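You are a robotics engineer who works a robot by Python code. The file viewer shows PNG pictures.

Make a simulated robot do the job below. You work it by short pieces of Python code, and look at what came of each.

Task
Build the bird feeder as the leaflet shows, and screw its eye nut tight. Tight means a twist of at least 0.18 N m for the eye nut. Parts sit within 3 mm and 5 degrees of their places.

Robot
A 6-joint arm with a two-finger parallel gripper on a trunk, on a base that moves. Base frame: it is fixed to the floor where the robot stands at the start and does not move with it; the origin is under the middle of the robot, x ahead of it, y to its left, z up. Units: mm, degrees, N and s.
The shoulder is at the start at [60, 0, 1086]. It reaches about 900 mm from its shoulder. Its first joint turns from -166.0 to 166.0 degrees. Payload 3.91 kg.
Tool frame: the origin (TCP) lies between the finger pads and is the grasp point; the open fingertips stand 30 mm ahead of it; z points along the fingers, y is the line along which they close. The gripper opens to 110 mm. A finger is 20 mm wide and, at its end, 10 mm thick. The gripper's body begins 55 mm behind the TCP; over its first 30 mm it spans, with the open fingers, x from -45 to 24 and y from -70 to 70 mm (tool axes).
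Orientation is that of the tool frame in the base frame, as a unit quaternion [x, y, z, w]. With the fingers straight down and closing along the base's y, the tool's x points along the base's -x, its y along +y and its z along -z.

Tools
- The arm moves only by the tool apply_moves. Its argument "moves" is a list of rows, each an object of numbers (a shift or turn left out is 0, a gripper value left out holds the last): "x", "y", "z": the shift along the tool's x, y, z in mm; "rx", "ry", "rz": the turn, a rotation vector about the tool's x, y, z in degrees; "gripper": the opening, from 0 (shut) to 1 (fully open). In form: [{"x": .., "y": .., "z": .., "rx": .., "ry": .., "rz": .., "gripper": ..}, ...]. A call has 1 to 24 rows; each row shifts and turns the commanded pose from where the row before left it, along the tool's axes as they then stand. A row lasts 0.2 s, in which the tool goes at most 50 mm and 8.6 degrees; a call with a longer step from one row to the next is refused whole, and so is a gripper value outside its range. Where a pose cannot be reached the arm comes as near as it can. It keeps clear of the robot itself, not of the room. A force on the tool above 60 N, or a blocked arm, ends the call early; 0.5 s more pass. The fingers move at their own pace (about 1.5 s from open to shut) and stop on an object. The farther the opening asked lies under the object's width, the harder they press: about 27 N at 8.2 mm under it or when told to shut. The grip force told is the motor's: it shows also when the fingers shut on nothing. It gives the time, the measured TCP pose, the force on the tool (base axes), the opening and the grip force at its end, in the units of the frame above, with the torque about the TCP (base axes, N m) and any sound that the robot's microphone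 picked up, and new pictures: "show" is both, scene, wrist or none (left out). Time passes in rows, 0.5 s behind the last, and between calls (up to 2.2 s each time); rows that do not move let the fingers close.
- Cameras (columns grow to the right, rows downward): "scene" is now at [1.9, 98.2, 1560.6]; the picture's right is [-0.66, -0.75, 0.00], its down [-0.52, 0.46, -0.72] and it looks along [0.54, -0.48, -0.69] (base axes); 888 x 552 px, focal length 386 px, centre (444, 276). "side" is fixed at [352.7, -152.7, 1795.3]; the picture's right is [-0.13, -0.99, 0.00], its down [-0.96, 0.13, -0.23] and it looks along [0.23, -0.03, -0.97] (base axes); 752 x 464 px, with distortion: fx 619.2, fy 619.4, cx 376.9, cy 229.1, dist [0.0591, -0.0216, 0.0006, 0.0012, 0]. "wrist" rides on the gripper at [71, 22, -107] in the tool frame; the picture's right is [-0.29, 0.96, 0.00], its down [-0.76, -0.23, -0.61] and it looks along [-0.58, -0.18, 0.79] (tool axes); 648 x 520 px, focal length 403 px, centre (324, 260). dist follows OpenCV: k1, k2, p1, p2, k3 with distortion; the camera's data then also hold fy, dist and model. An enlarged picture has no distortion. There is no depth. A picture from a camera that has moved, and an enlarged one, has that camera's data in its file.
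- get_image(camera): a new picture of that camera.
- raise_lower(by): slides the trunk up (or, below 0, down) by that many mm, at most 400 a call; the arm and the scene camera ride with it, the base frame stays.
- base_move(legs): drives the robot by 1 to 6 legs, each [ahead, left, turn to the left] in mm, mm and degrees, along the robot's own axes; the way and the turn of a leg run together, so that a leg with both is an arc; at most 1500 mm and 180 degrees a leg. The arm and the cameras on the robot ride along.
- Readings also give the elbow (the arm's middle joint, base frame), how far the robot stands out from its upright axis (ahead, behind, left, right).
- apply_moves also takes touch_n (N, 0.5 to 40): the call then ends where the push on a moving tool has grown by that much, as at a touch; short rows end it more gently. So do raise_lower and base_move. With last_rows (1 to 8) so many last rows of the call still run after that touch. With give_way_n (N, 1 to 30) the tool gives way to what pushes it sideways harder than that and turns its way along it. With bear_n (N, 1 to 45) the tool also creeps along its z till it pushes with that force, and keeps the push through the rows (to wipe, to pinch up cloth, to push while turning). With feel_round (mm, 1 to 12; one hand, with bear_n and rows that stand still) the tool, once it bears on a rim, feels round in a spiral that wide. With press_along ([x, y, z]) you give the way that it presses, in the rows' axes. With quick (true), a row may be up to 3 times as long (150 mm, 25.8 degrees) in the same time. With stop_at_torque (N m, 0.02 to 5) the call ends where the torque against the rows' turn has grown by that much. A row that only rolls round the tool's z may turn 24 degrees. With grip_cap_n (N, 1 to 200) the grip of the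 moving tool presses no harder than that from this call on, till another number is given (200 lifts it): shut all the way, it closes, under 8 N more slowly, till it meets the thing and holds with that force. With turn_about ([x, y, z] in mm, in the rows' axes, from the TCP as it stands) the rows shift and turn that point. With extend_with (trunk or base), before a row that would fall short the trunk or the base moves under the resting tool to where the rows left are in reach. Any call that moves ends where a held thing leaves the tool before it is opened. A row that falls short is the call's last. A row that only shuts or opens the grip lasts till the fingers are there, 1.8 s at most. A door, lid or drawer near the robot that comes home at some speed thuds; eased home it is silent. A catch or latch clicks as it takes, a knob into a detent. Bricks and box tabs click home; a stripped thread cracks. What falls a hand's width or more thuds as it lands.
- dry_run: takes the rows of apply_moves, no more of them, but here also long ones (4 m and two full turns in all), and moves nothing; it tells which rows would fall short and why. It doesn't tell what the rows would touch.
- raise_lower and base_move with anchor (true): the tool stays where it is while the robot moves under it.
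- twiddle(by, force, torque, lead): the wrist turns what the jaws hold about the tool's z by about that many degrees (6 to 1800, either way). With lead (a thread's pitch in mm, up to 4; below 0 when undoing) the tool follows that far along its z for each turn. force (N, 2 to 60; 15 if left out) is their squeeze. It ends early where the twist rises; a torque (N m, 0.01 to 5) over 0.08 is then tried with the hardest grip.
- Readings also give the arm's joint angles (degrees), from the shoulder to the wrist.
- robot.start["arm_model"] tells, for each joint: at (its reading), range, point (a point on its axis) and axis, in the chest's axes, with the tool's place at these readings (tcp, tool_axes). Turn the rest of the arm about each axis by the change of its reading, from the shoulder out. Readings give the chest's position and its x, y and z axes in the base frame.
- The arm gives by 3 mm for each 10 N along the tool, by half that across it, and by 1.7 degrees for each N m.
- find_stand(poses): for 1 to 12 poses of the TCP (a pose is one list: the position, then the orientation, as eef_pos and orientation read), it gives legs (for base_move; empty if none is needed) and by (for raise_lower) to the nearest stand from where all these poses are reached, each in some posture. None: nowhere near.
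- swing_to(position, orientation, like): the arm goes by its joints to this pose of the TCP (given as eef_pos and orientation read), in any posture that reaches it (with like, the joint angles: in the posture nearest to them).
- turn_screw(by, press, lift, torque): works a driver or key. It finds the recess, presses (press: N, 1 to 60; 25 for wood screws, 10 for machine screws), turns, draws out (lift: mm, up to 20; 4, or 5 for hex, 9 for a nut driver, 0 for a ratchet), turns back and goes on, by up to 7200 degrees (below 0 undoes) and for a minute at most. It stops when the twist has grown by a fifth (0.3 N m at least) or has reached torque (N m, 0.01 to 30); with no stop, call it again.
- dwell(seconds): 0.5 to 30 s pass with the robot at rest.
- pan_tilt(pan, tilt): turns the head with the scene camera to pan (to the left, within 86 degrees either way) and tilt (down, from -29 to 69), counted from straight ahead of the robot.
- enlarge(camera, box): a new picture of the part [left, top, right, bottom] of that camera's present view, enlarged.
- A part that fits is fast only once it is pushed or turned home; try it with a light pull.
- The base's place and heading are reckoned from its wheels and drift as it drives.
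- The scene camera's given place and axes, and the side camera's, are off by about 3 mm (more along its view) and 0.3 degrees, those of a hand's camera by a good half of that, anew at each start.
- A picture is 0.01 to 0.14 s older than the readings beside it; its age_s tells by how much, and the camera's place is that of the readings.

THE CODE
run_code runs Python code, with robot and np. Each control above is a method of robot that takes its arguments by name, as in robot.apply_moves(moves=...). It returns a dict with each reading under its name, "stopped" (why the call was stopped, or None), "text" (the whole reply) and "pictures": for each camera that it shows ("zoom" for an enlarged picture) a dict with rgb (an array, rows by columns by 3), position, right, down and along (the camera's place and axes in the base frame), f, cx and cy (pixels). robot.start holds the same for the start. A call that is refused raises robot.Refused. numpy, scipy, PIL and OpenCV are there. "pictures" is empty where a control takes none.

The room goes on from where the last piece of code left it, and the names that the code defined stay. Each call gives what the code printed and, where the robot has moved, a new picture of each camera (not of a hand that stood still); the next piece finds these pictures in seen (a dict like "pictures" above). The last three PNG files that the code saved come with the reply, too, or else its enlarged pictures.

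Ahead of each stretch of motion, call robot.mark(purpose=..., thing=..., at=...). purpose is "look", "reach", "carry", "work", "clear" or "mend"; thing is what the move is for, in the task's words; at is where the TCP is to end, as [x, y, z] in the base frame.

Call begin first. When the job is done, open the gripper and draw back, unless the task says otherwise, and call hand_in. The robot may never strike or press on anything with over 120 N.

Request:
begin()

```text
The code runs in /workdir/runs/start0.
time: 0.0
eef_pos: [262.2, -299.1, 1052.1]
orientation: [0.0, 1.0, 0.0, 0.0]
wrist_force: [0.5, 0.7, 0.1]
wrist_torque: [-0.02, -0.04, 0.02]
finger_gap: 110.0
grasp_force: 0.0
joint angles: [56.0, 17.2, 0.0, 101.0, 0.0, 61.8, -56.0]
elbow: [105.6, -63.5, 1442.2]
trunk travel left (down, up): [-526.0, 64.0]
robot x, y, heading: [-0.6, 1.6, 0.1]
stands out: [316.0, 296.0, 296.0, 369.0]
chest position: [0.0, 0.7, 1085.0]
chest axes: [[1.0, 0.0, -0.0001], [0.0, 1.0, 0.0002], [0.0001, -0.0002, 1.0]]
head pan, tilt: [-41.3, 43.9]
at 0 s; pictures: scene, wrist, side
```

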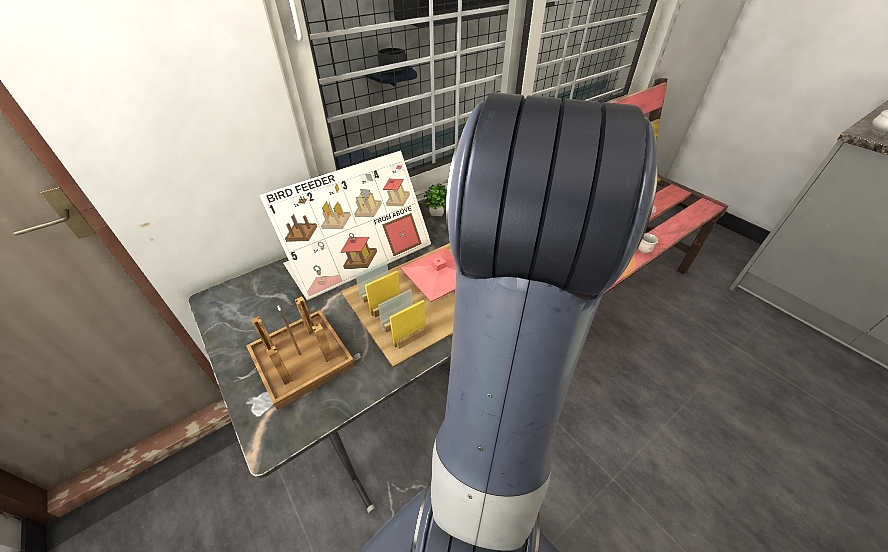

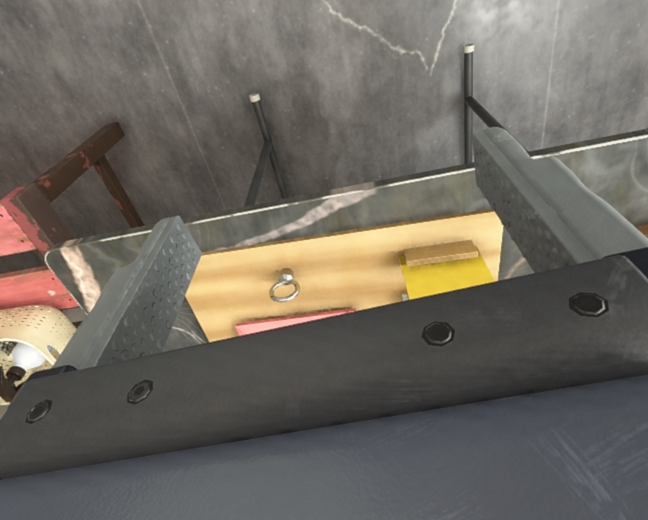

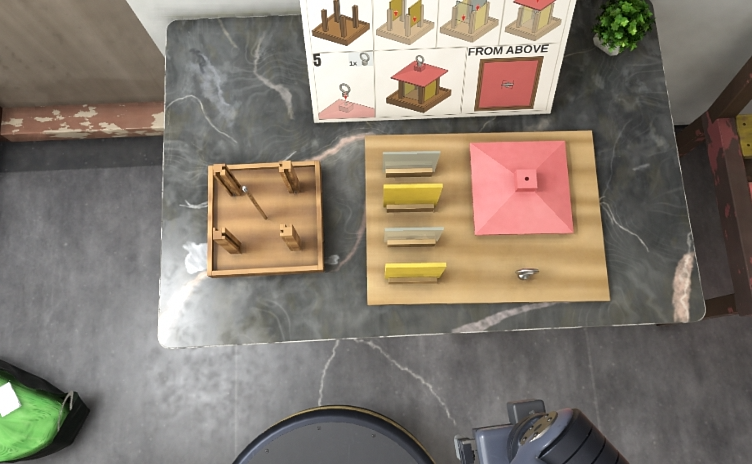

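```python
from PIL import Image
def save(p,name): Image.fromarray(np.asarray(p['rgb']).astype(np.uint8)).save(name)
print(robot.start.keys())
r=robot.enlarge(camera='scene',box=[250,140,450,305]); z1=r['pictures']['zoom']; save(z1,'a.png'); print(r['text'])
r=robot.enlarge(camera='side',box=[290,0,590,130]); z2=r['pictures']['zoom']; save(z2,'b.png')
print({k:v for k,v in z1.items() if k!='rgb'}, z1['rgb'].shape)
print(robot.start['arm_model'])
```

```text
dict_keys(['stopped', 'text', 'time', 'eef_pos', 'orientation', 'wrist_force', 'wrist_torque', 'finger_gap', 'grasp_force', 'joint angles', 'elbow', 'trunk travel left (down, up)', 'robot x, y, heading', 'stands out', 'chest position', 'chest axes', 'head pan, tilt', 'pictures', 'arm_model'])
3.35 times; it has an f, cx and cy of its own
{'position': array([   1.9,   98.2, 1560.6]), 'right': array([-0.6604, -0.7509,  0.    ]), 'down': array([-0.5207,  0.458 , -0.7205]), 'along': array([ 0.541 , -0.4758, -0.6935]), 'f': 1291.5, 'cx': 758.5, 'cy': 455.0, 'age_s': 0.026} (552, 888, 3)
{'at': [56.0, 17.18, 0.0, 101.0, 0.0, 61.82, -56.0], 'range': [[-164.0, 164.0], [-84.0, 118.0], [0.0, 0.0], [2.0, 152.0], [-164.0, 164.0], [-115.0, 115.0], [-172.0, 172.0]], 'point': [[59.9, 0.1, -165.5], [59.9, 0.2, 0.2], [77.9, -26.5, 104.5], [103.9, -65.1, 356.8], [149.0, -132.0, 279.6], [261.6, -299.0, 171.8], [261.6, -299.0, 101.8]], 'axis': [[0.0001, -0.0002, -1.0], [0.8291, 0.5591, 0.0], [0.0, 0.0, 0.0], [0.8291, 0.5591, 0.0], [0.4929, -0.7309, -0.472], [0.8291, 0.5592, -0.0001], [0.0001, -0.0002, -1.0]], 'slides': [False, False, False, False, False, False, False], 'tcp': [261.6, -299.0, -33.2], 'tool_axes': [[-1.0, 0.0001, -0.0001], [0.0001, 1.0, -0.0002], [0.0001, -0.0002, -1.0]]}
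at 0 s; pictures: a.png, b.png
```

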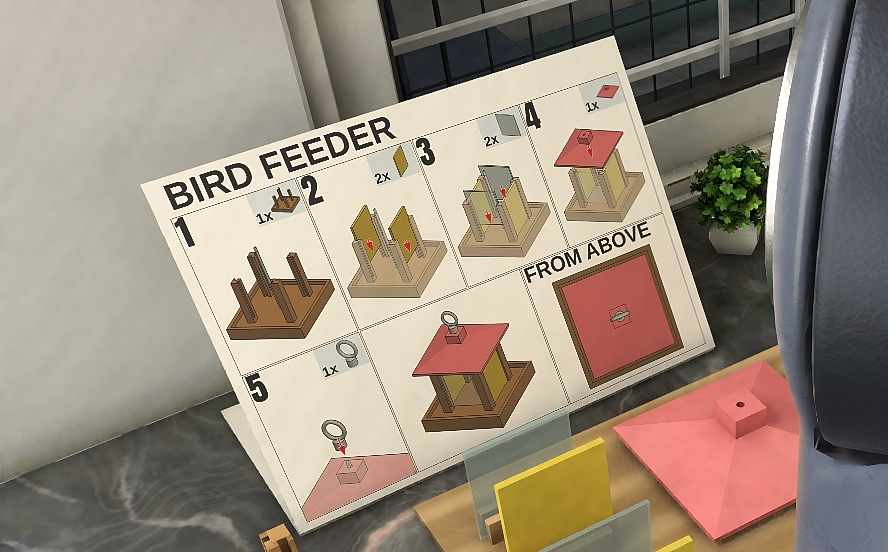

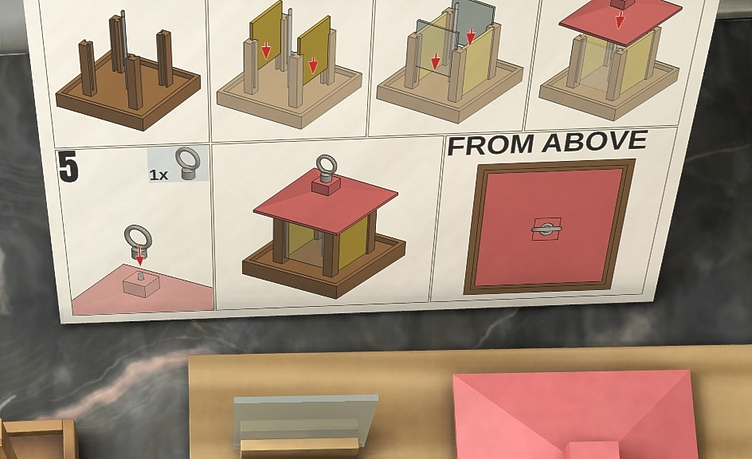

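```python
r=robot.enlarge(camera='scene',box=[265,165,365,250]); save(r['pictures']['zoom'],'a.png'); print(r['text'])
r=robot.enlarge(camera='scene',box=[330,150,430,235]); save(r['pictures']['zoom'],'b.png')
r=robot.enlarge(camera='side',box=[365,0,510,60]); save(r['pictures']['zoom'],'c.png')
```

```text
6.49 times; it has an f, cx and cy of its own
at 0 s; pictures: a.png, b.png, c.png
```

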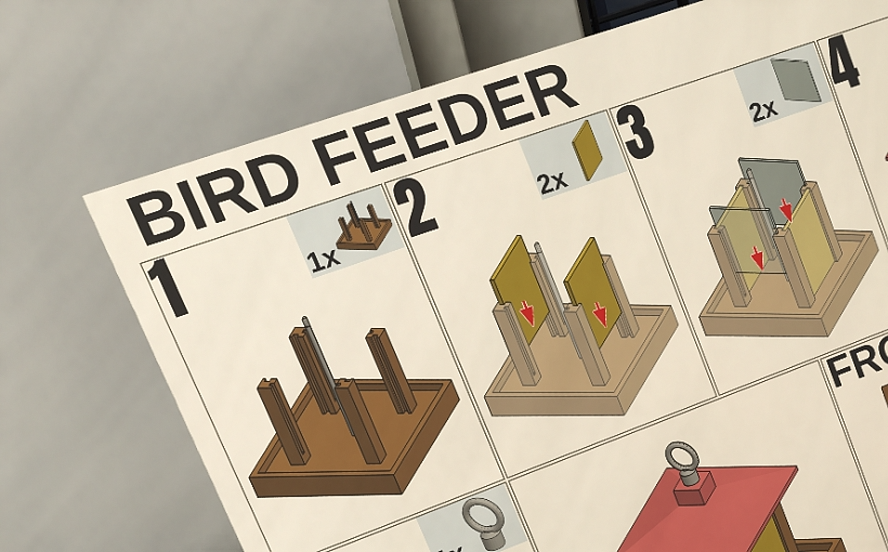

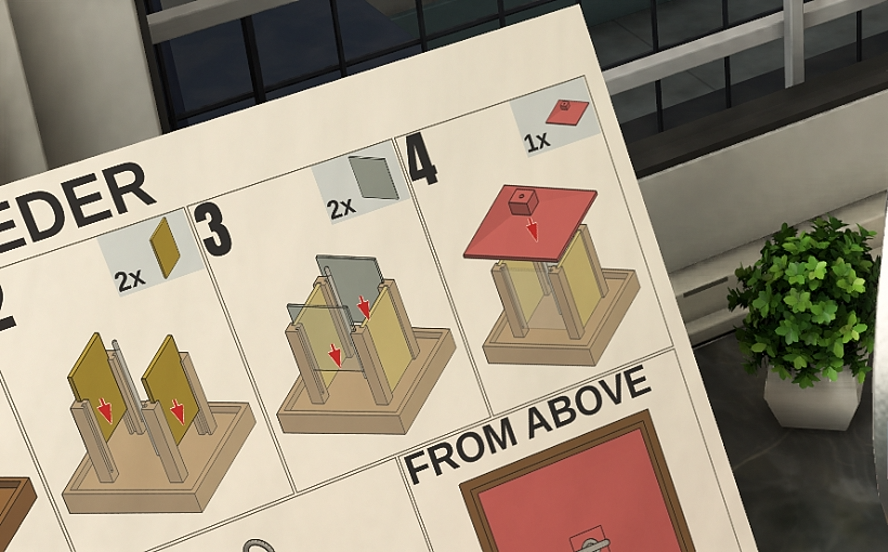

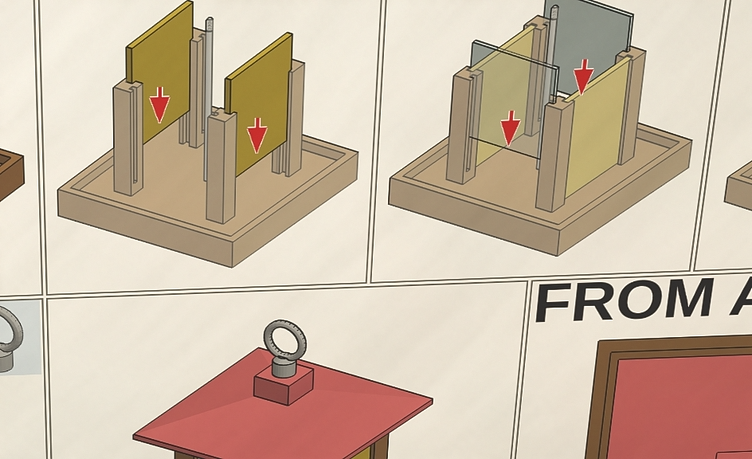

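```python
Z={}
r=robot.enlarge(camera='side',box=[195,150,335,285]); Z['sb']=r['pictures']['zoom']; save(Z['sb'],'a.png'); print(r['text'])
r=robot.enlarge(camera='scene',box=[235,285,365,415]); Z['cb']=r['pictures']['zoom']; save(Z['cb'],'b.png')
r=robot.enlarge(camera='side',box=[365,140,465,295]); Z['sp']=r['pictures']['zoom']; save(Z['sp'],'c.png')
for k in Z: print({kk:v for kk,v in Z[k].items() if kk!='rgb'})
```

```text
3.40 times; it has an f, cx and cy of its own
{'position': array([ 352.7, -152.7, 1795.3]), 'right': array([-0.1339, -0.991 ,  0.    ]), 'down': array([-0.9639,  0.1303, -0.232 ]), 'along': array([ 0.2299, -0.0311, -0.9727]), 'f': 2106.9, 'cx': 755.4, 'cy': 268.8, 'age_s': 0.078}
{'position': array([   1.9,   98.2, 1560.6]), 'right': array([-0.6604, -0.7509,  0.    ]), 'down': array([-0.5207,  0.458 , -0.7205]), 'along': array([ 0.541 , -0.4758, -0.6935]), 'f': 1639.2, 'cx': 1055.4, 'cy': -38.2, 'age_s': 0.026}
{'position': array([ 352.7, -152.7, 1795.3]), 'right': array([-0.1339, -0.991 ,  0.    ]), 'down': array([-0.9639,  0.1303, -0.232 ]), 'along': array([ 0.2299, -0.0311, -0.9727]), 'f': 1835.5, 'cx': 263.1, 'cy': 263.6, 'age_s': 0.078}
at 0 s; pictures: a.png, b.png, c.png
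```

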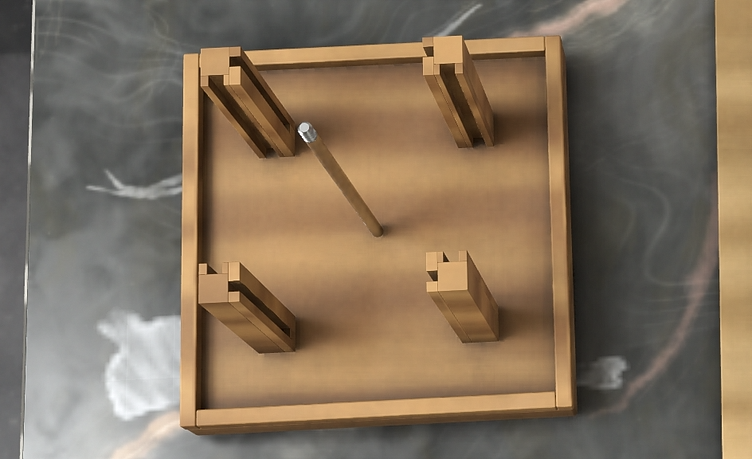

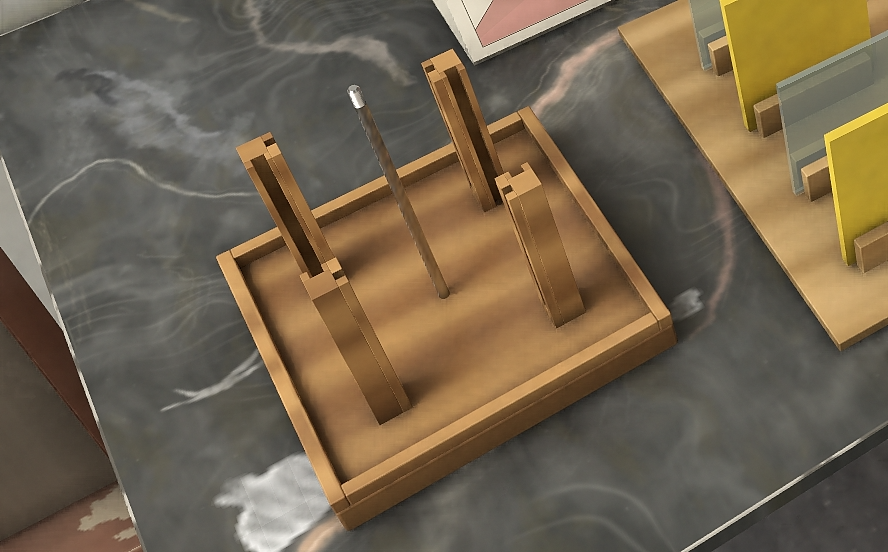

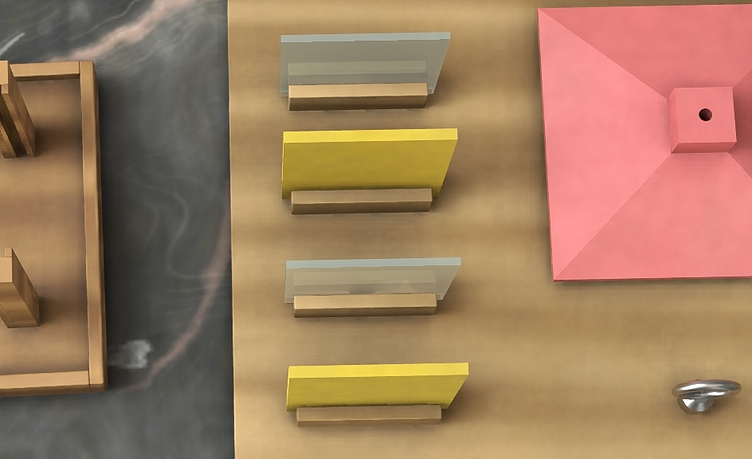

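```python
def zoom(cam,box,key,fn=None):
    r=robot.enlarge(camera=cam,box=box); Z[key]=r['pictures']['zoom']
    if fn: save(Z[key],fn)
    return Z[key]
zoom('side',[205,155,265,200],'s_fl','a.png')
zoom('side',[260,155,320,200],'s_fr','b.png')
zoom('side',[205,218,265,263],'s_nl','c.png')
```

```text
at 0 s; pictures: a.png, b.png, c.png
```

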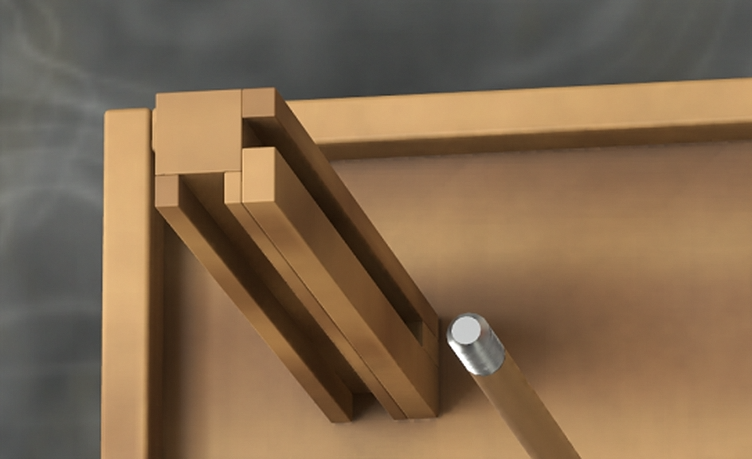

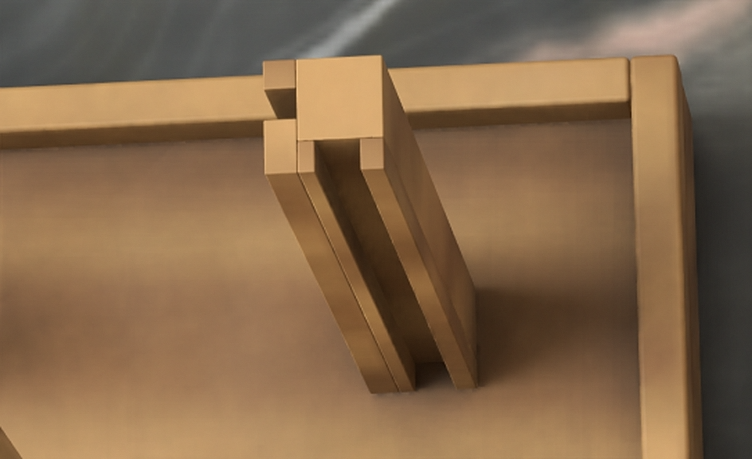

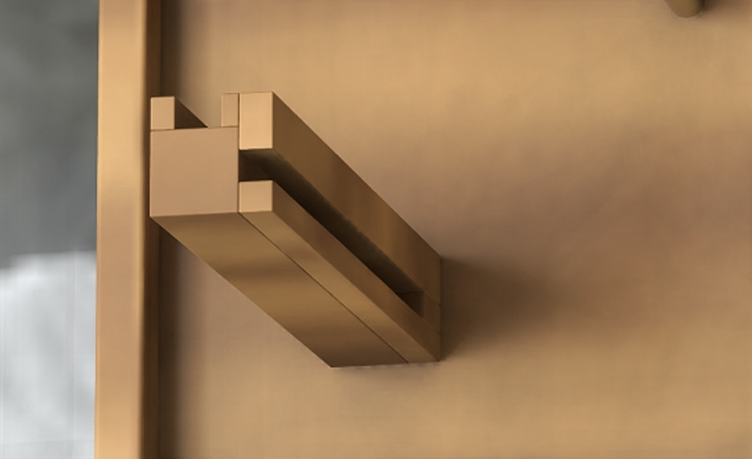

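```python
zoom('side',[260,215,320,260],'s_nr','a.png')
zoom('scene',[245,290,335,350],'c_far','b.png')
zoom('scene',[255,315,345,390],'c_near','c.png')
```

```text
at 0 s; pictures: a.png, b.png, c.png
```

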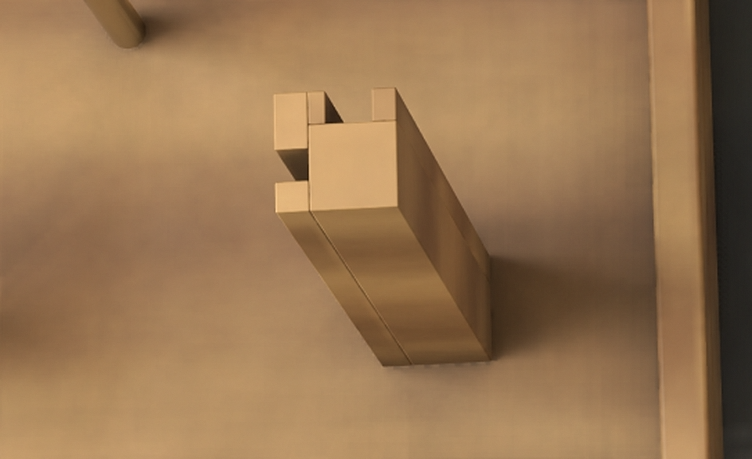

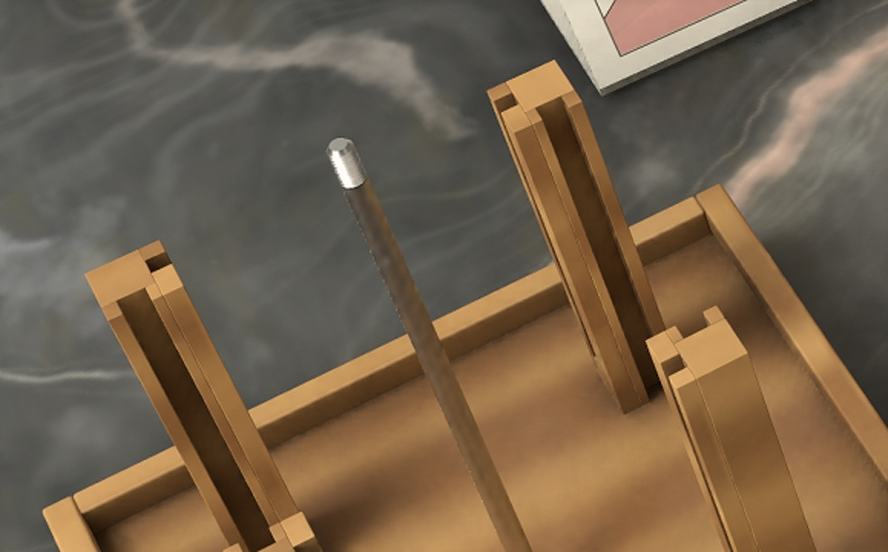

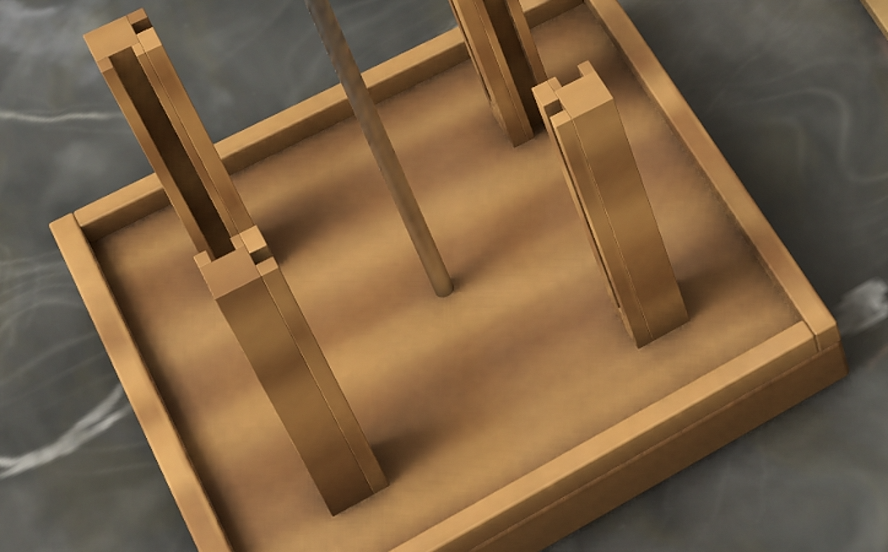

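```python
np.set_printoptions(precision=2,suppress=True,linewidth=150)
def ray(p,u,v):
    d=np.array(p['along'])+np.array(p['right'])*(u-p['cx'])/p['f']+np.array(p['down'])*(v-p['cy'])/p.get('fy',p['f'])
    return np.array(p['position'],float),d/np.linalg.norm(d)
def tri(*obs):
    A=np.zeros((3,3));b=np.zeros(3);rs=[]
    for k,u,v in obs:
        o,d=ray(Z[k] if isinstance(k,str) else k,u,v);M=np.eye(3)-np.outer(d,d);A+=M;b+=M@o;rs.append((o,M))
    X=np.linalg.solve(A,b)
    return X,[round(float(np.linalg.norm(M@(X-o))),2) for o,M in rs]
def onz(k,u,v,z):
    o,d=ray(Z[k] if isinstance(k,str) else k,u,v);return o+d*(z-o[2])/d[2]
def proj(k,X):
    p=Z[k] if isinstance(k,str) else k
    d=np.array(X,float)-p['position'];w=d@p['along']
    return np.stack([p['cx']+p['f']*(d@p['right'])/w,p['cy']+p['f']*(d@p['down'])/w],-1)
C={'fl_o':[('s_fl',156,94),('c_far',85,274)],'fl_a':[('s_fl',275,87),('c_far',160,240)],'fl_i':[('s_fl',275,201),('c_far',184,288)],'fl_b':[('s_fl',155,206),('c_far',108,321)],
'fr_o':[('s_fr',382,55),('c_far',555,60)],'fr_a':[('s_fr',263,61),('c_far',487,91)],'fr_i':[('s_fr',265,175),('c_far',511,134)],'fr_b':[('s_fr',384,168),('c_far',581,101)],
'nl_o':[('s_nl',150,216),('c_near',216,299)],'nl_b':[('s_nl',151,97),('c_near',194,256)],'nl_i':[('s_nl',272,92),('c_near',256,226)],'nl_a':[('s_nl',272,211),('c_near',278,267)],
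'nr_o':[('s_nr',398,207),('c_near',612,98)],'nr_b':[('s_nr',395,87),('c_near',588,61)],'nr_i':[('s_nr',274,94),('c_near',532,89)],'nr_a':[('s_nr',276,213),('c_near',555,127)],
'rodtip':[('s_fl',466,329),('c_far',340,145)],'nl_foot':[('s_nl',333,367),('c_near',334,516)],'nr_foot':[('s_nr',491,360),('c_near',688,321)],
'tray_nl':[('sb',181,428),('cb',336,513)],'tray_nr':[('sb',571,406),('cb',671,315)],'tray_fr':[('sb',560,35),('cb',528,106)],'tray_fl':[('sb',184,55),('cb',216,257)],'tray_nr_foot':[('sb',577,414),('cb',676,341)]}
P={}
for k,v in C.items():
    P[k],e=tri(*v);print(k,P[k],e)
zoom('scene',[345,255,445,355],'c_pan','a.png')
zoom('side',[372,145,457,215],'s_p1','b.png')
zoom('side',[372,220,457,290],'s_p2','c.png');
```

```text
fl_o [702.44  55.01 890.77] [1.64, 1.64]
fl_a [701.16  37.07 890.62] [1.54, 1.54]
fl_i [683.48  38.68 889.66] [1.55, 1.55]
fl_b [684.89  56.54 890.31] [1.61, 1.61]
fr_o [692.62 -63.28 891.2 ] [1.34, 1.34]
fr_a [694.14 -45.32 891.1 ] [1.39, 1.39]
fr_i [676.3  -43.54 890.96] [1.72, 1.72]
fr_b [674.68 -61.69 891.5 ] [1.44, 1.44]
nl_o [584.71  64.46 889.98] [1.3, 1.3]
nl_b [602.63  63.06 890.14] [1.4, 1.4]
nl_i [601.08  45.42 889.94] [1.44, 1.44]
nl_a [583.04  46.73 890.41] [1.46, 1.46]
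nr_o [574.62 -53.55 891.05] [1.32, 1.32]
nr_b [592.82 -55.05 890.34] [1.14, 1.14]
nr_i [594.13 -37.27 890.4 ] [1.15, 1.15]
nr_a [576.18 -35.68 890.81] [1.34, 1.34]
rodtip [638.58   0.47 951.22] [1.18, 1.18]
nl_foot [585.09  64.36 773.5 ] [1.42, 1.42]
nr_foot [575.48 -53.38 774.21] [1.37, 1.37]
tray_nl [552.46 104.32 774.52] [0.45, 0.45]
tray_nr [536.31 -86.47 782.95] [0.6, 0.6]
tray_fr [ 726.32 -101.86  784.69] [1.58, 1.58]
tray_fl [741.57  88.26 783.88] [1.91, 1.91]
tray_nr_foot [537.26 -86.42 756.1 ] [1.54, 1.54]
at 0 s; pictures: a.png, b.png, c.png
```

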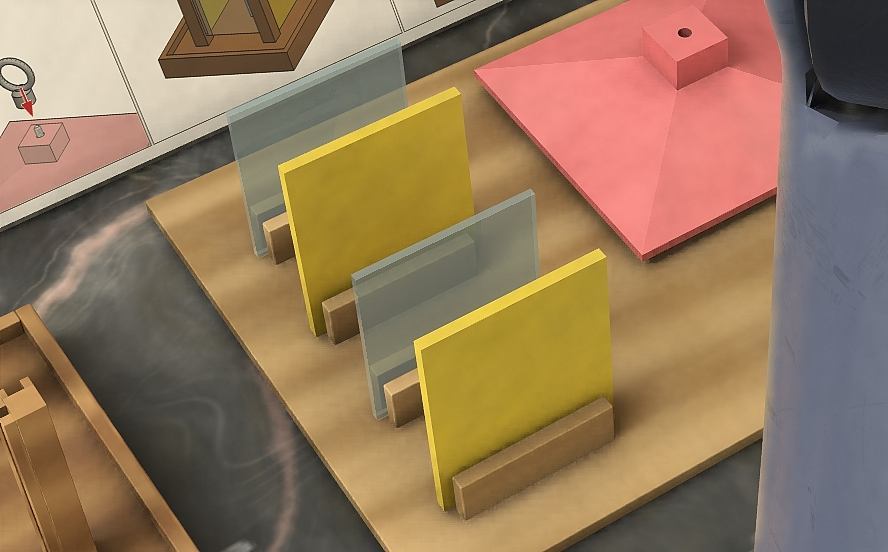

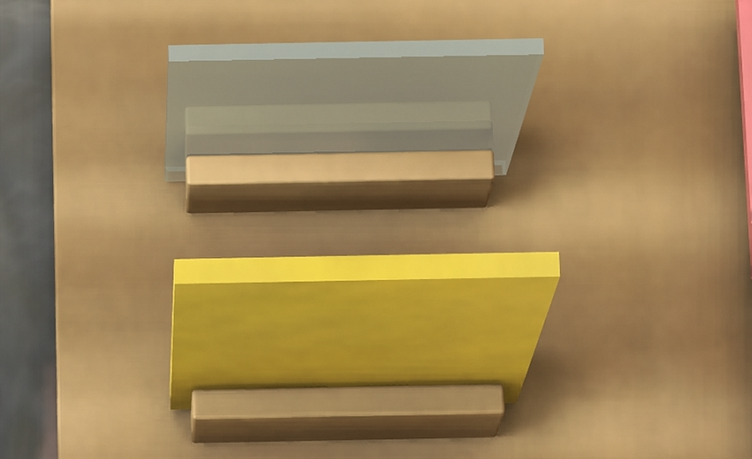

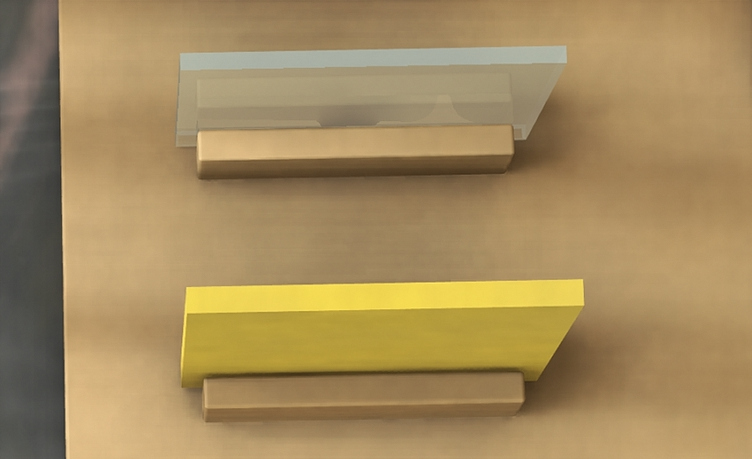

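```python
C2={'G2_FL':[('s_p1',168,45),('c_pan',227,112)],'G2_NR':[('s_p1',543,54),('c_pan',402,42)],
'Y2_FL':[('s_p1',174,259),('c_pan',278,164)],'Y2_FR':[('s_p1',559,252),('c_pan',456,87)],'Y2_NL':[('s_p1',174,284),('c_pan',283,173)],'Y2_NR':[('s_p1',560,276),('c_pan',461,95)],
'G1_FL':[('s_p2',180,53),('c_pan',351,273)],'G1_FR':[('s_p2',566,45),('c_pan',532,189)],'G1_NL':[('s_p2',180,70),('c_pan',355,280)],'G1_NR':[('s_p2',567,63),('c_pan',536,195)],
'Y1_FL':[('s_p2',186,287),('c_pan',414,341)],'Y1_FR':[('s_p2',583,279),('c_pan',601,248)],'Y1_NL':[('s_p2',187,313),('c_pan',420,352)],'Y1_NR':[('s_p2',584,305),('c_pan',607,258)],
'Y1_bNL':[('s_p2',183,388),('c_pan',443,511)],'G1_bNL':[('s_p2',177,147),('c_pan',377,421)],'Y2_bNL':[('s_p1',171,410),('c_pan',316,337)],'G2_bNL':[('s_p1',167,182),('c_pan',258,257)],
'rail_top':[('s_p2',204,408),('c_pan',461,488)],'rail_bot':[('s_p2',204,422),('c_pan',466,519)]}
for k,v in C2.items():
    P[k],e=tri(*v);print(k,P[k],e)
zoom('side',[460,130,590,245],'s_roof','a.png')
zoom('side',[505,257,550,290],'s_nut','b.png')
zoom('wrist',[250,255,320,315],'w_nut','c.png')
print({kk:v for kk,v in Z['w_nut'].items() if kk!='rgb'})
```

```text
G2_FL [ 696.15 -207.95  866.75] [0.71, 0.71]
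G2_NR [ 681.18 -297.54  867.95] [0.51, 0.51]
Y2_FL [ 638.08 -201.11  880.52] [0.88, 0.88]
Y2_FR [ 627.85 -291.83  879.02] [0.43, 0.43]
Y2_NL [ 632.31 -200.14  879.81] [1.08, 1.08]
Y2_NR [ 622.35 -290.98  878.32] [0.73, 0.73]
G1_FL [ 572.35 -193.73  867.8 ] [0.76, 0.76]
G1_FR [ 562.13 -284.51  866.37] [0.18, 0.18]
G1_NL [ 568.54 -193.16  866.87] [0.83, 0.83]
G1_NR [ 558.   -283.89  866.12] [0.43, 0.43]
Y1_FL [ 514.99 -187.27  878.32] [0.53, 0.53]
Y1_FR [ 504.24 -278.03  878.87] [0.04, 0.04]
Y1_NL [ 509.38 -186.49  876.92] [0.82, 0.82]
Y1_NR [ 498.63 -277.18  877.73] [0.29, 0.29]
Y1_bNL [ 509.5  -186.67  765.24] [1.22, 1.22]
G1_bNL [ 572.31 -193.94  763.95] [1.05, 1.05]
Y2_bNL [ 633.06 -200.64  765.44] [1.13, 1.13]
G2_bNL [ 695.39 -207.89  766.35] [1.4, 1.4]
rail_top [ 499.87 -191.03  788.41] [0.45, 0.45]
rail_bot [ 499.76 -191.39  764.92] [0.5, 0.5]
{'position': array([ 190.6, -277.7, 1159.4]), 'right': array([ 0.29,  0.96, -0.  ]), 'down': array([ 0.76, -0.23,  0.61]), 'along': array([ 0.58, -0.18, -0.79]), 'f': 3490.9, 'cx': 662.0, 'cy': 43.3, 'age_s': 0.05}
at 0 s; pictures: a.png, b.png, c.png
```

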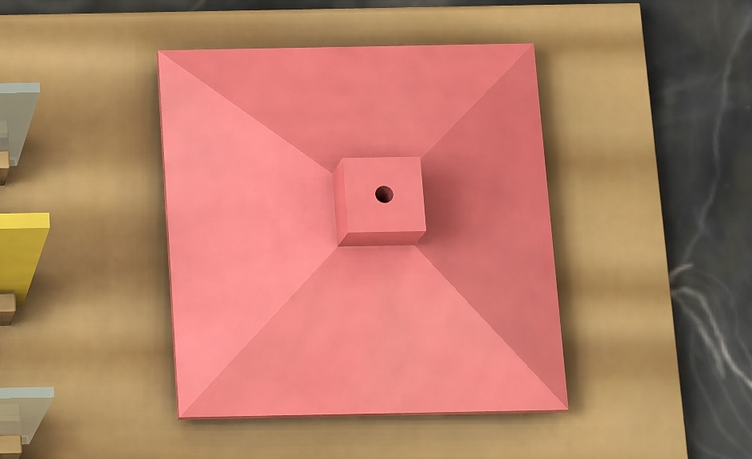

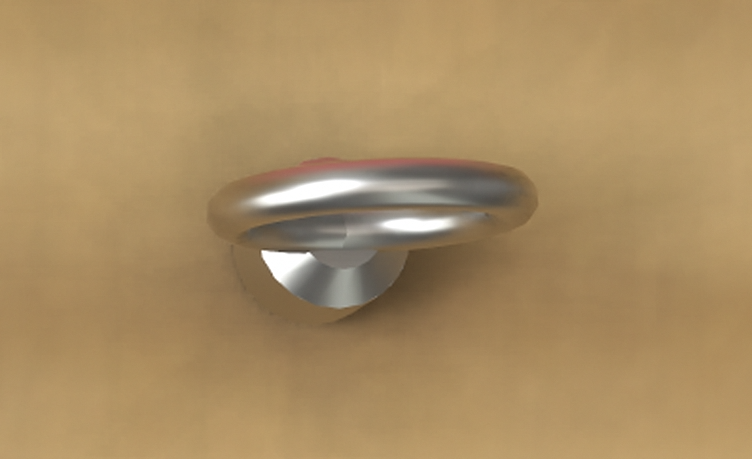

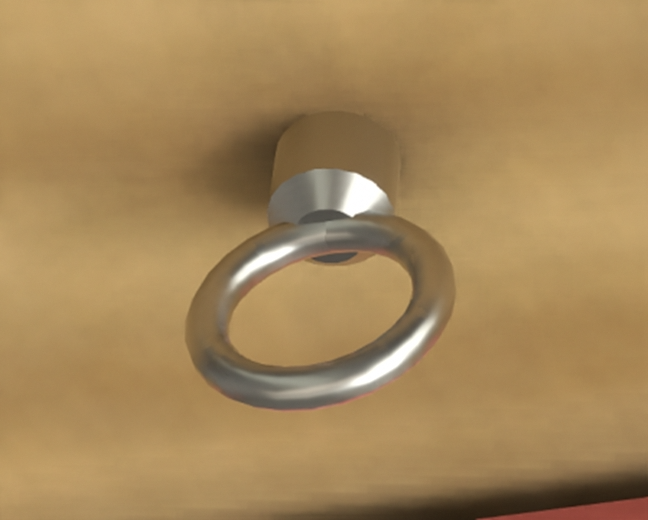

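```python
from scipy.spatial.transform import Rotation as Rot
S=robot.start['pictures']
print(repr(S['wrist']['right'].tolist()),S['wrist']['down'].tolist(),S['wrist']['along'].tolist(),S['wrist']['position'].tolist(),S['wrist']['f'])
print('roof hole',tri(('s_roof',384,194),('c_pan',684.5,33)))
print('roof FL',tri(('s_roof',159,50),('c_pan',474,70)))
print('roof NL',tri(('s_roof',180,416),('c_pan',644,256)))
print('knob NL',tri(('s_roof',346,233),('c_pan',677,62)))
print('knob NR',tri(('s_roof',426,231),('c_pan',728,38)))
print('knob FL',tri(('s_roof',342,158),('c_pan',642,28)))
print('knob FR',tri(('s_roof',420,156),('c_pan',692,5)))
print('knob NL bot',tri(('s_roof',338,246),('c_pan',678,90)))
print('nut cone top',tri(('s_nut',344,236),('w_nut',328,230)))
print('ring c',tri(('s_nut',373,208),('w_nut',321,310)))
for uv in [(468,47),(254,98),(469,98),(268,142)]: print('foot',onz(S['wrist'],*uv,12))
print('foot',onz(S['scene'],370,508,12), tri((S['scene'],370,508),(S['wrist'],468,47)))
for uv in [(262,474),(448,355)]: print('edge',onz(S['scene'],*uv,756))
def Rdown(yaw): return Rot.from_euler('z',yaw,degrees=True)*Rot.from_quat([0,1,0,0])
def pose(p,yaw): return list(map(float,p))+Rdown(yaw).as_quat().tolist()
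print(robot.find_stand(poses=[pose([688,-253,1040],83.5),pose([610,-430,810],-6),pose([610,-430,1030],-6),pose([690,-4,1040],85),pose([643,53,1040],-5)]))
```

```text
[0.2892, 0.9573, -0.0006] [0.7601, -0.2293, 0.608] [0.5819, -0.1763, -0.7939] [190.6, -277.7, 1159.4] 402.8
roof hole (array([ 634.57, -438.25,  822.28]), [0.63, 0.63])
roof FL (array([ 726.17, -366.36,  776.45]), [1.07, 1.07])
roof NL (array([ 562.98, -348.68,  774.11]), [0.15, 0.15])
knob NL (array([ 619.65, -419.75,  823.2 ]), [0.18, 0.18])
knob NR (array([ 616.44, -452.29,  822.66]), [0.51, 0.51])
knob FL (array([ 652.17, -424.05,  822.34]), [0.56, 0.56])
knob FR (array([ 648.94, -456.07,  822.01]), [0.78, 0.78])
knob NL bot (array([ 620.37, -420.97,  802.26]), [0.37, 0.37])
nut cone top (array([ 484.03, -416.11,  783.88]), [0.21, 0.21])
ring c (array([ 484.71, -415.96,  800.07]), [0.11, 0.11])
foot [482.02  17.67  12.  ]
foot [ 440.28 -554.45   12.  ]
foot [610.73  10.11  12.  ]
foot [ 567.22 -563.65   12.  ]
foot [489.41  20.44  12.  ] (array([486.76,  19.61,   8.22]), [3.73, 3.73])
edge [444.88 183.86 756.  ]
edge [ 411.   -274.79  756.  ]
{'stopped': None, 'text': 'legs: [[150.0, -75.0, 0.0]]\nby: 0.0', 'legs': [[150.0, -75.0, 0.0]], 'by': 0.0, 'pictures': {}}
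at 0 s; pictures: scene, wrist, side
```

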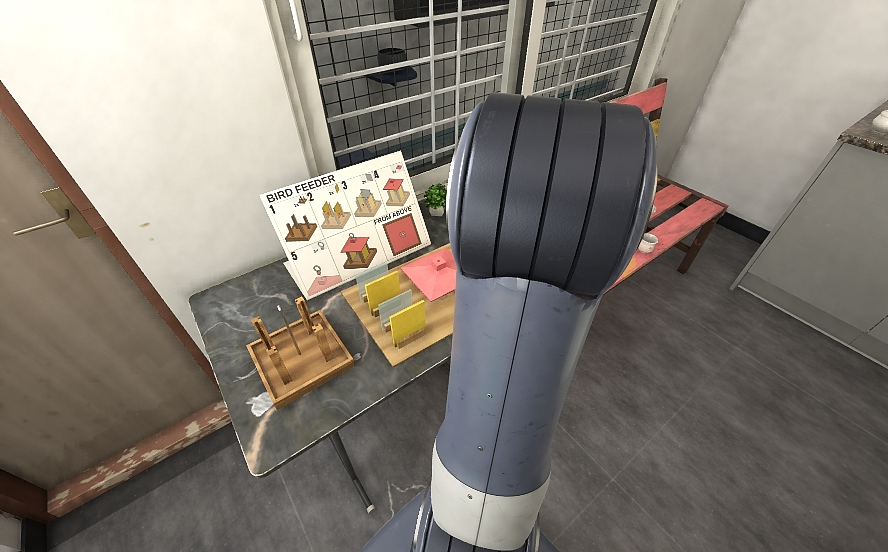

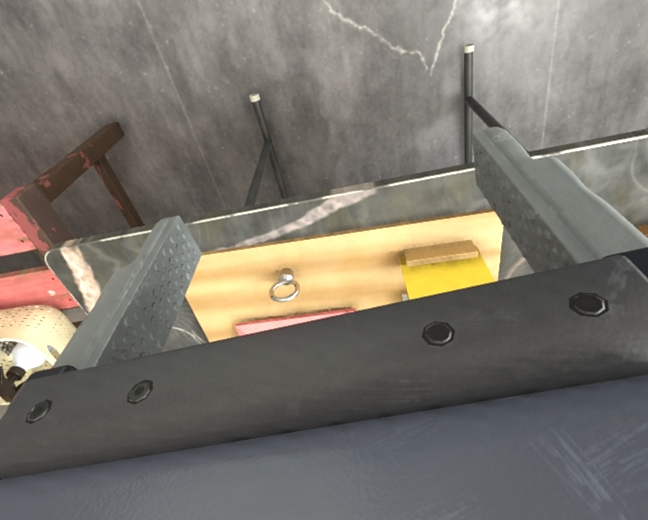

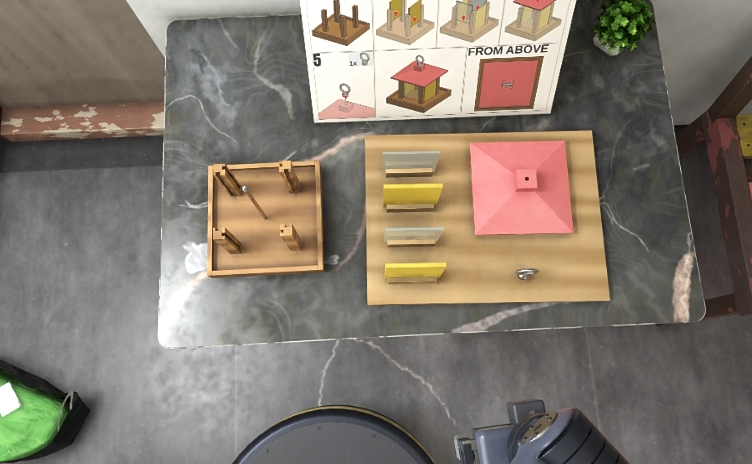

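```python
robot.mark(purpose='reach',thing='yellow panel',at=[347,-449,1052])
r=robot.base_move(legs=[[80,-150,0]]); print(r['text'])
r=robot.pan_tilt(pan=-8,tilt=50); print(r['text'])
last=r
```

```text
time: 1.5
eef_pos: [343.1, -445.1, 1053.6]
orientation: [-0.001, 1.0, 0.0, 0.0]
wrist_force: [-0.7, 0.6, -0.2]
wrist_torque: [0.01, -0.01, 0.0]
finger_gap: 110.0
grasp_force: 0.1
joint angles: [56.0, 17.1, 0.0, 101.0, 0.0, 61.9, -56.0]
elbow: [183.5, -213.5, 1442.6]
trunk travel left (down, up): [-526.0, 64.0]
robot x, y, heading: [84.0, -149.4, 0.0]
stands out: [316.0, 296.0, 296.0, 369.0]
chest position: [81.4, -148.1, 1084.2]
chest axes: [[1.0, 0.002, 0.0003], [-0.002, 1.0, -0.0004], [-0.0003, 0.0004, 1.0]]
head pan, tilt: [-41.3, 43.9]
time: 2.9
eef_pos: [342.5, -447.4, 1052.7]
orientation: [-0.001, 1.0, 0.0, 0.0]
wrist_force: [-0.5, -1.0, -1.1]
wrist_torque: [0.01, 0.03, 0.02]
finger_gap: 110.0
grasp_force: 0.0
joint angles: [56.0, 17.2, 0.0, 101.0, 0.0, 61.8, -56.0]
elbow: [183.5, -213.5, 1442.6]
trunk travel left (down, up): [-526.0, 64.0]
robot x, y, heading: [84.1, -149.4, 0.0]
stands out: [316.0, 296.0, 296.0, 369.0]
chest position: [81.3, -148.2, 1085.8]
chest axes: [[1.0, 0.002, -0.0001], [-0.002, 1.0, 0.0001], [0.0001, -0.0001, 1.0]]
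head pan, tilt: [-7.9, 50.1]
at 3 s; pictures: scene, wrist, side
```

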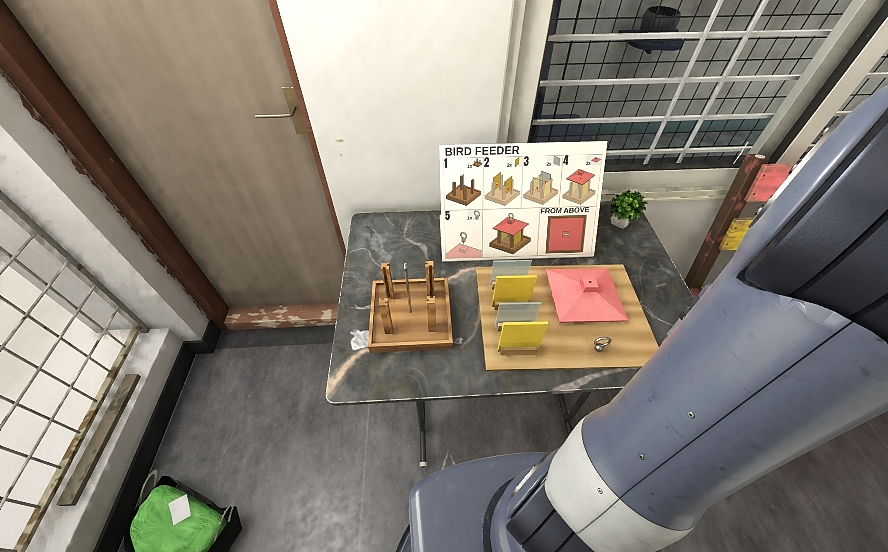

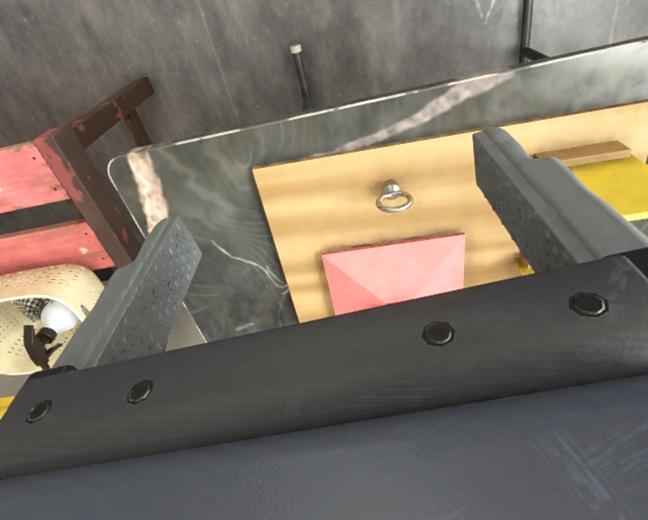

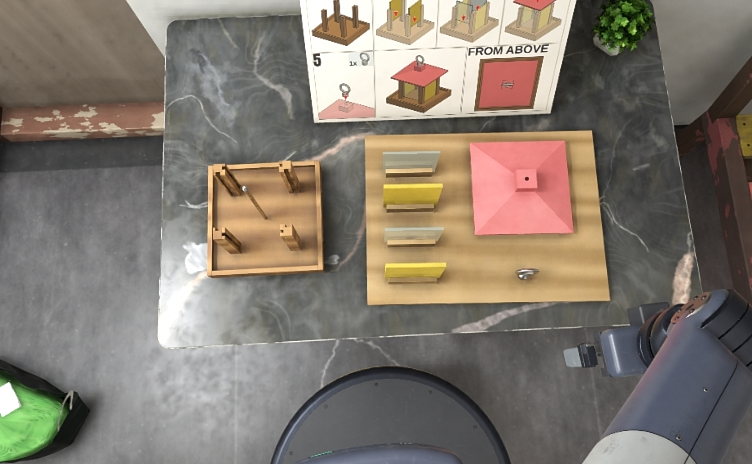

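```python
zoom('scene',[435,135,612,265],'c2_leaf','a.png')
zoom('scene',[362,255,462,355],'c2_tray','b.png')
zoom('scene',[480,255,560,360],'c2_pan','c.png')
print({kk:v for kk,v in Z['c2_tray'].items() if kk!='rgb'})
print(repr(last['eef_pos']),repr(last['orientation']))
print(seen['side']['position'])
```

```text
{'position': array([  96.9,   -6.2, 1552. ]), 'right': array([-0.14, -0.99, -0.  ]), 'down': array([-0.76,  0.1 , -0.64]), 'along': array([ 0.64, -0.09, -0.77]), 'f': 2130.9, 'cx': 620.6, 'cy': 115.9, 'age_s': 0.035}
[342.5, -447.4, 1052.7] [-0.001, 1.0, 0.0, 0.0]
[ 352.7 -152.7 1795.3]
at 3 s; pictures: a.png, b.png, c.png
```

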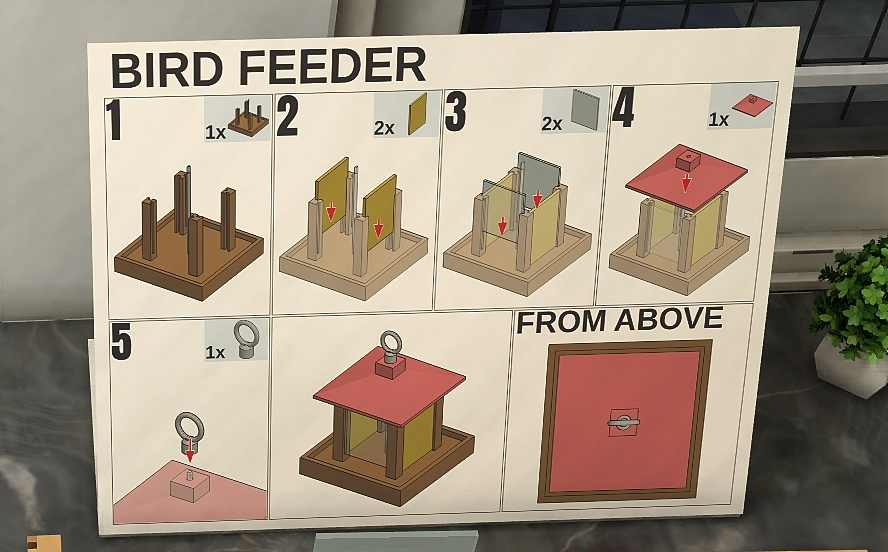

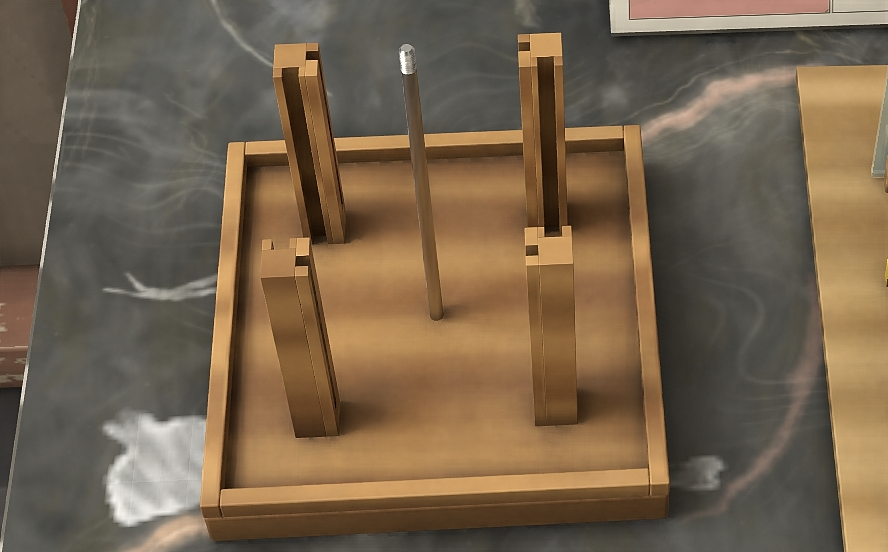

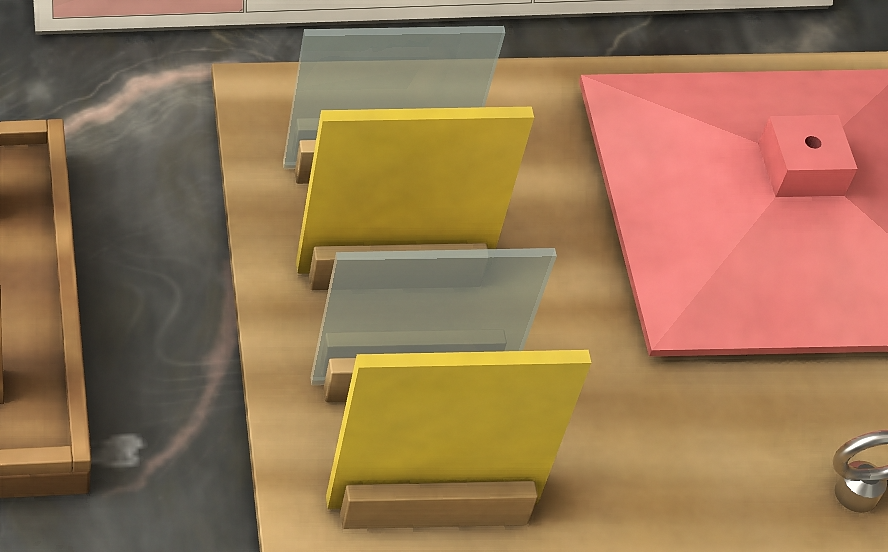

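```python
zoom('scene',[540,260,635,330],'c2_roof','a.png')
zoom('scene',[582,328,622,360],'c2_nut','b.png')
zoom('wrist',[365,170,425,220],'w2_nut','c.png');
```

```text
at 3 s; pictures: a.png, b.png, c.png
```

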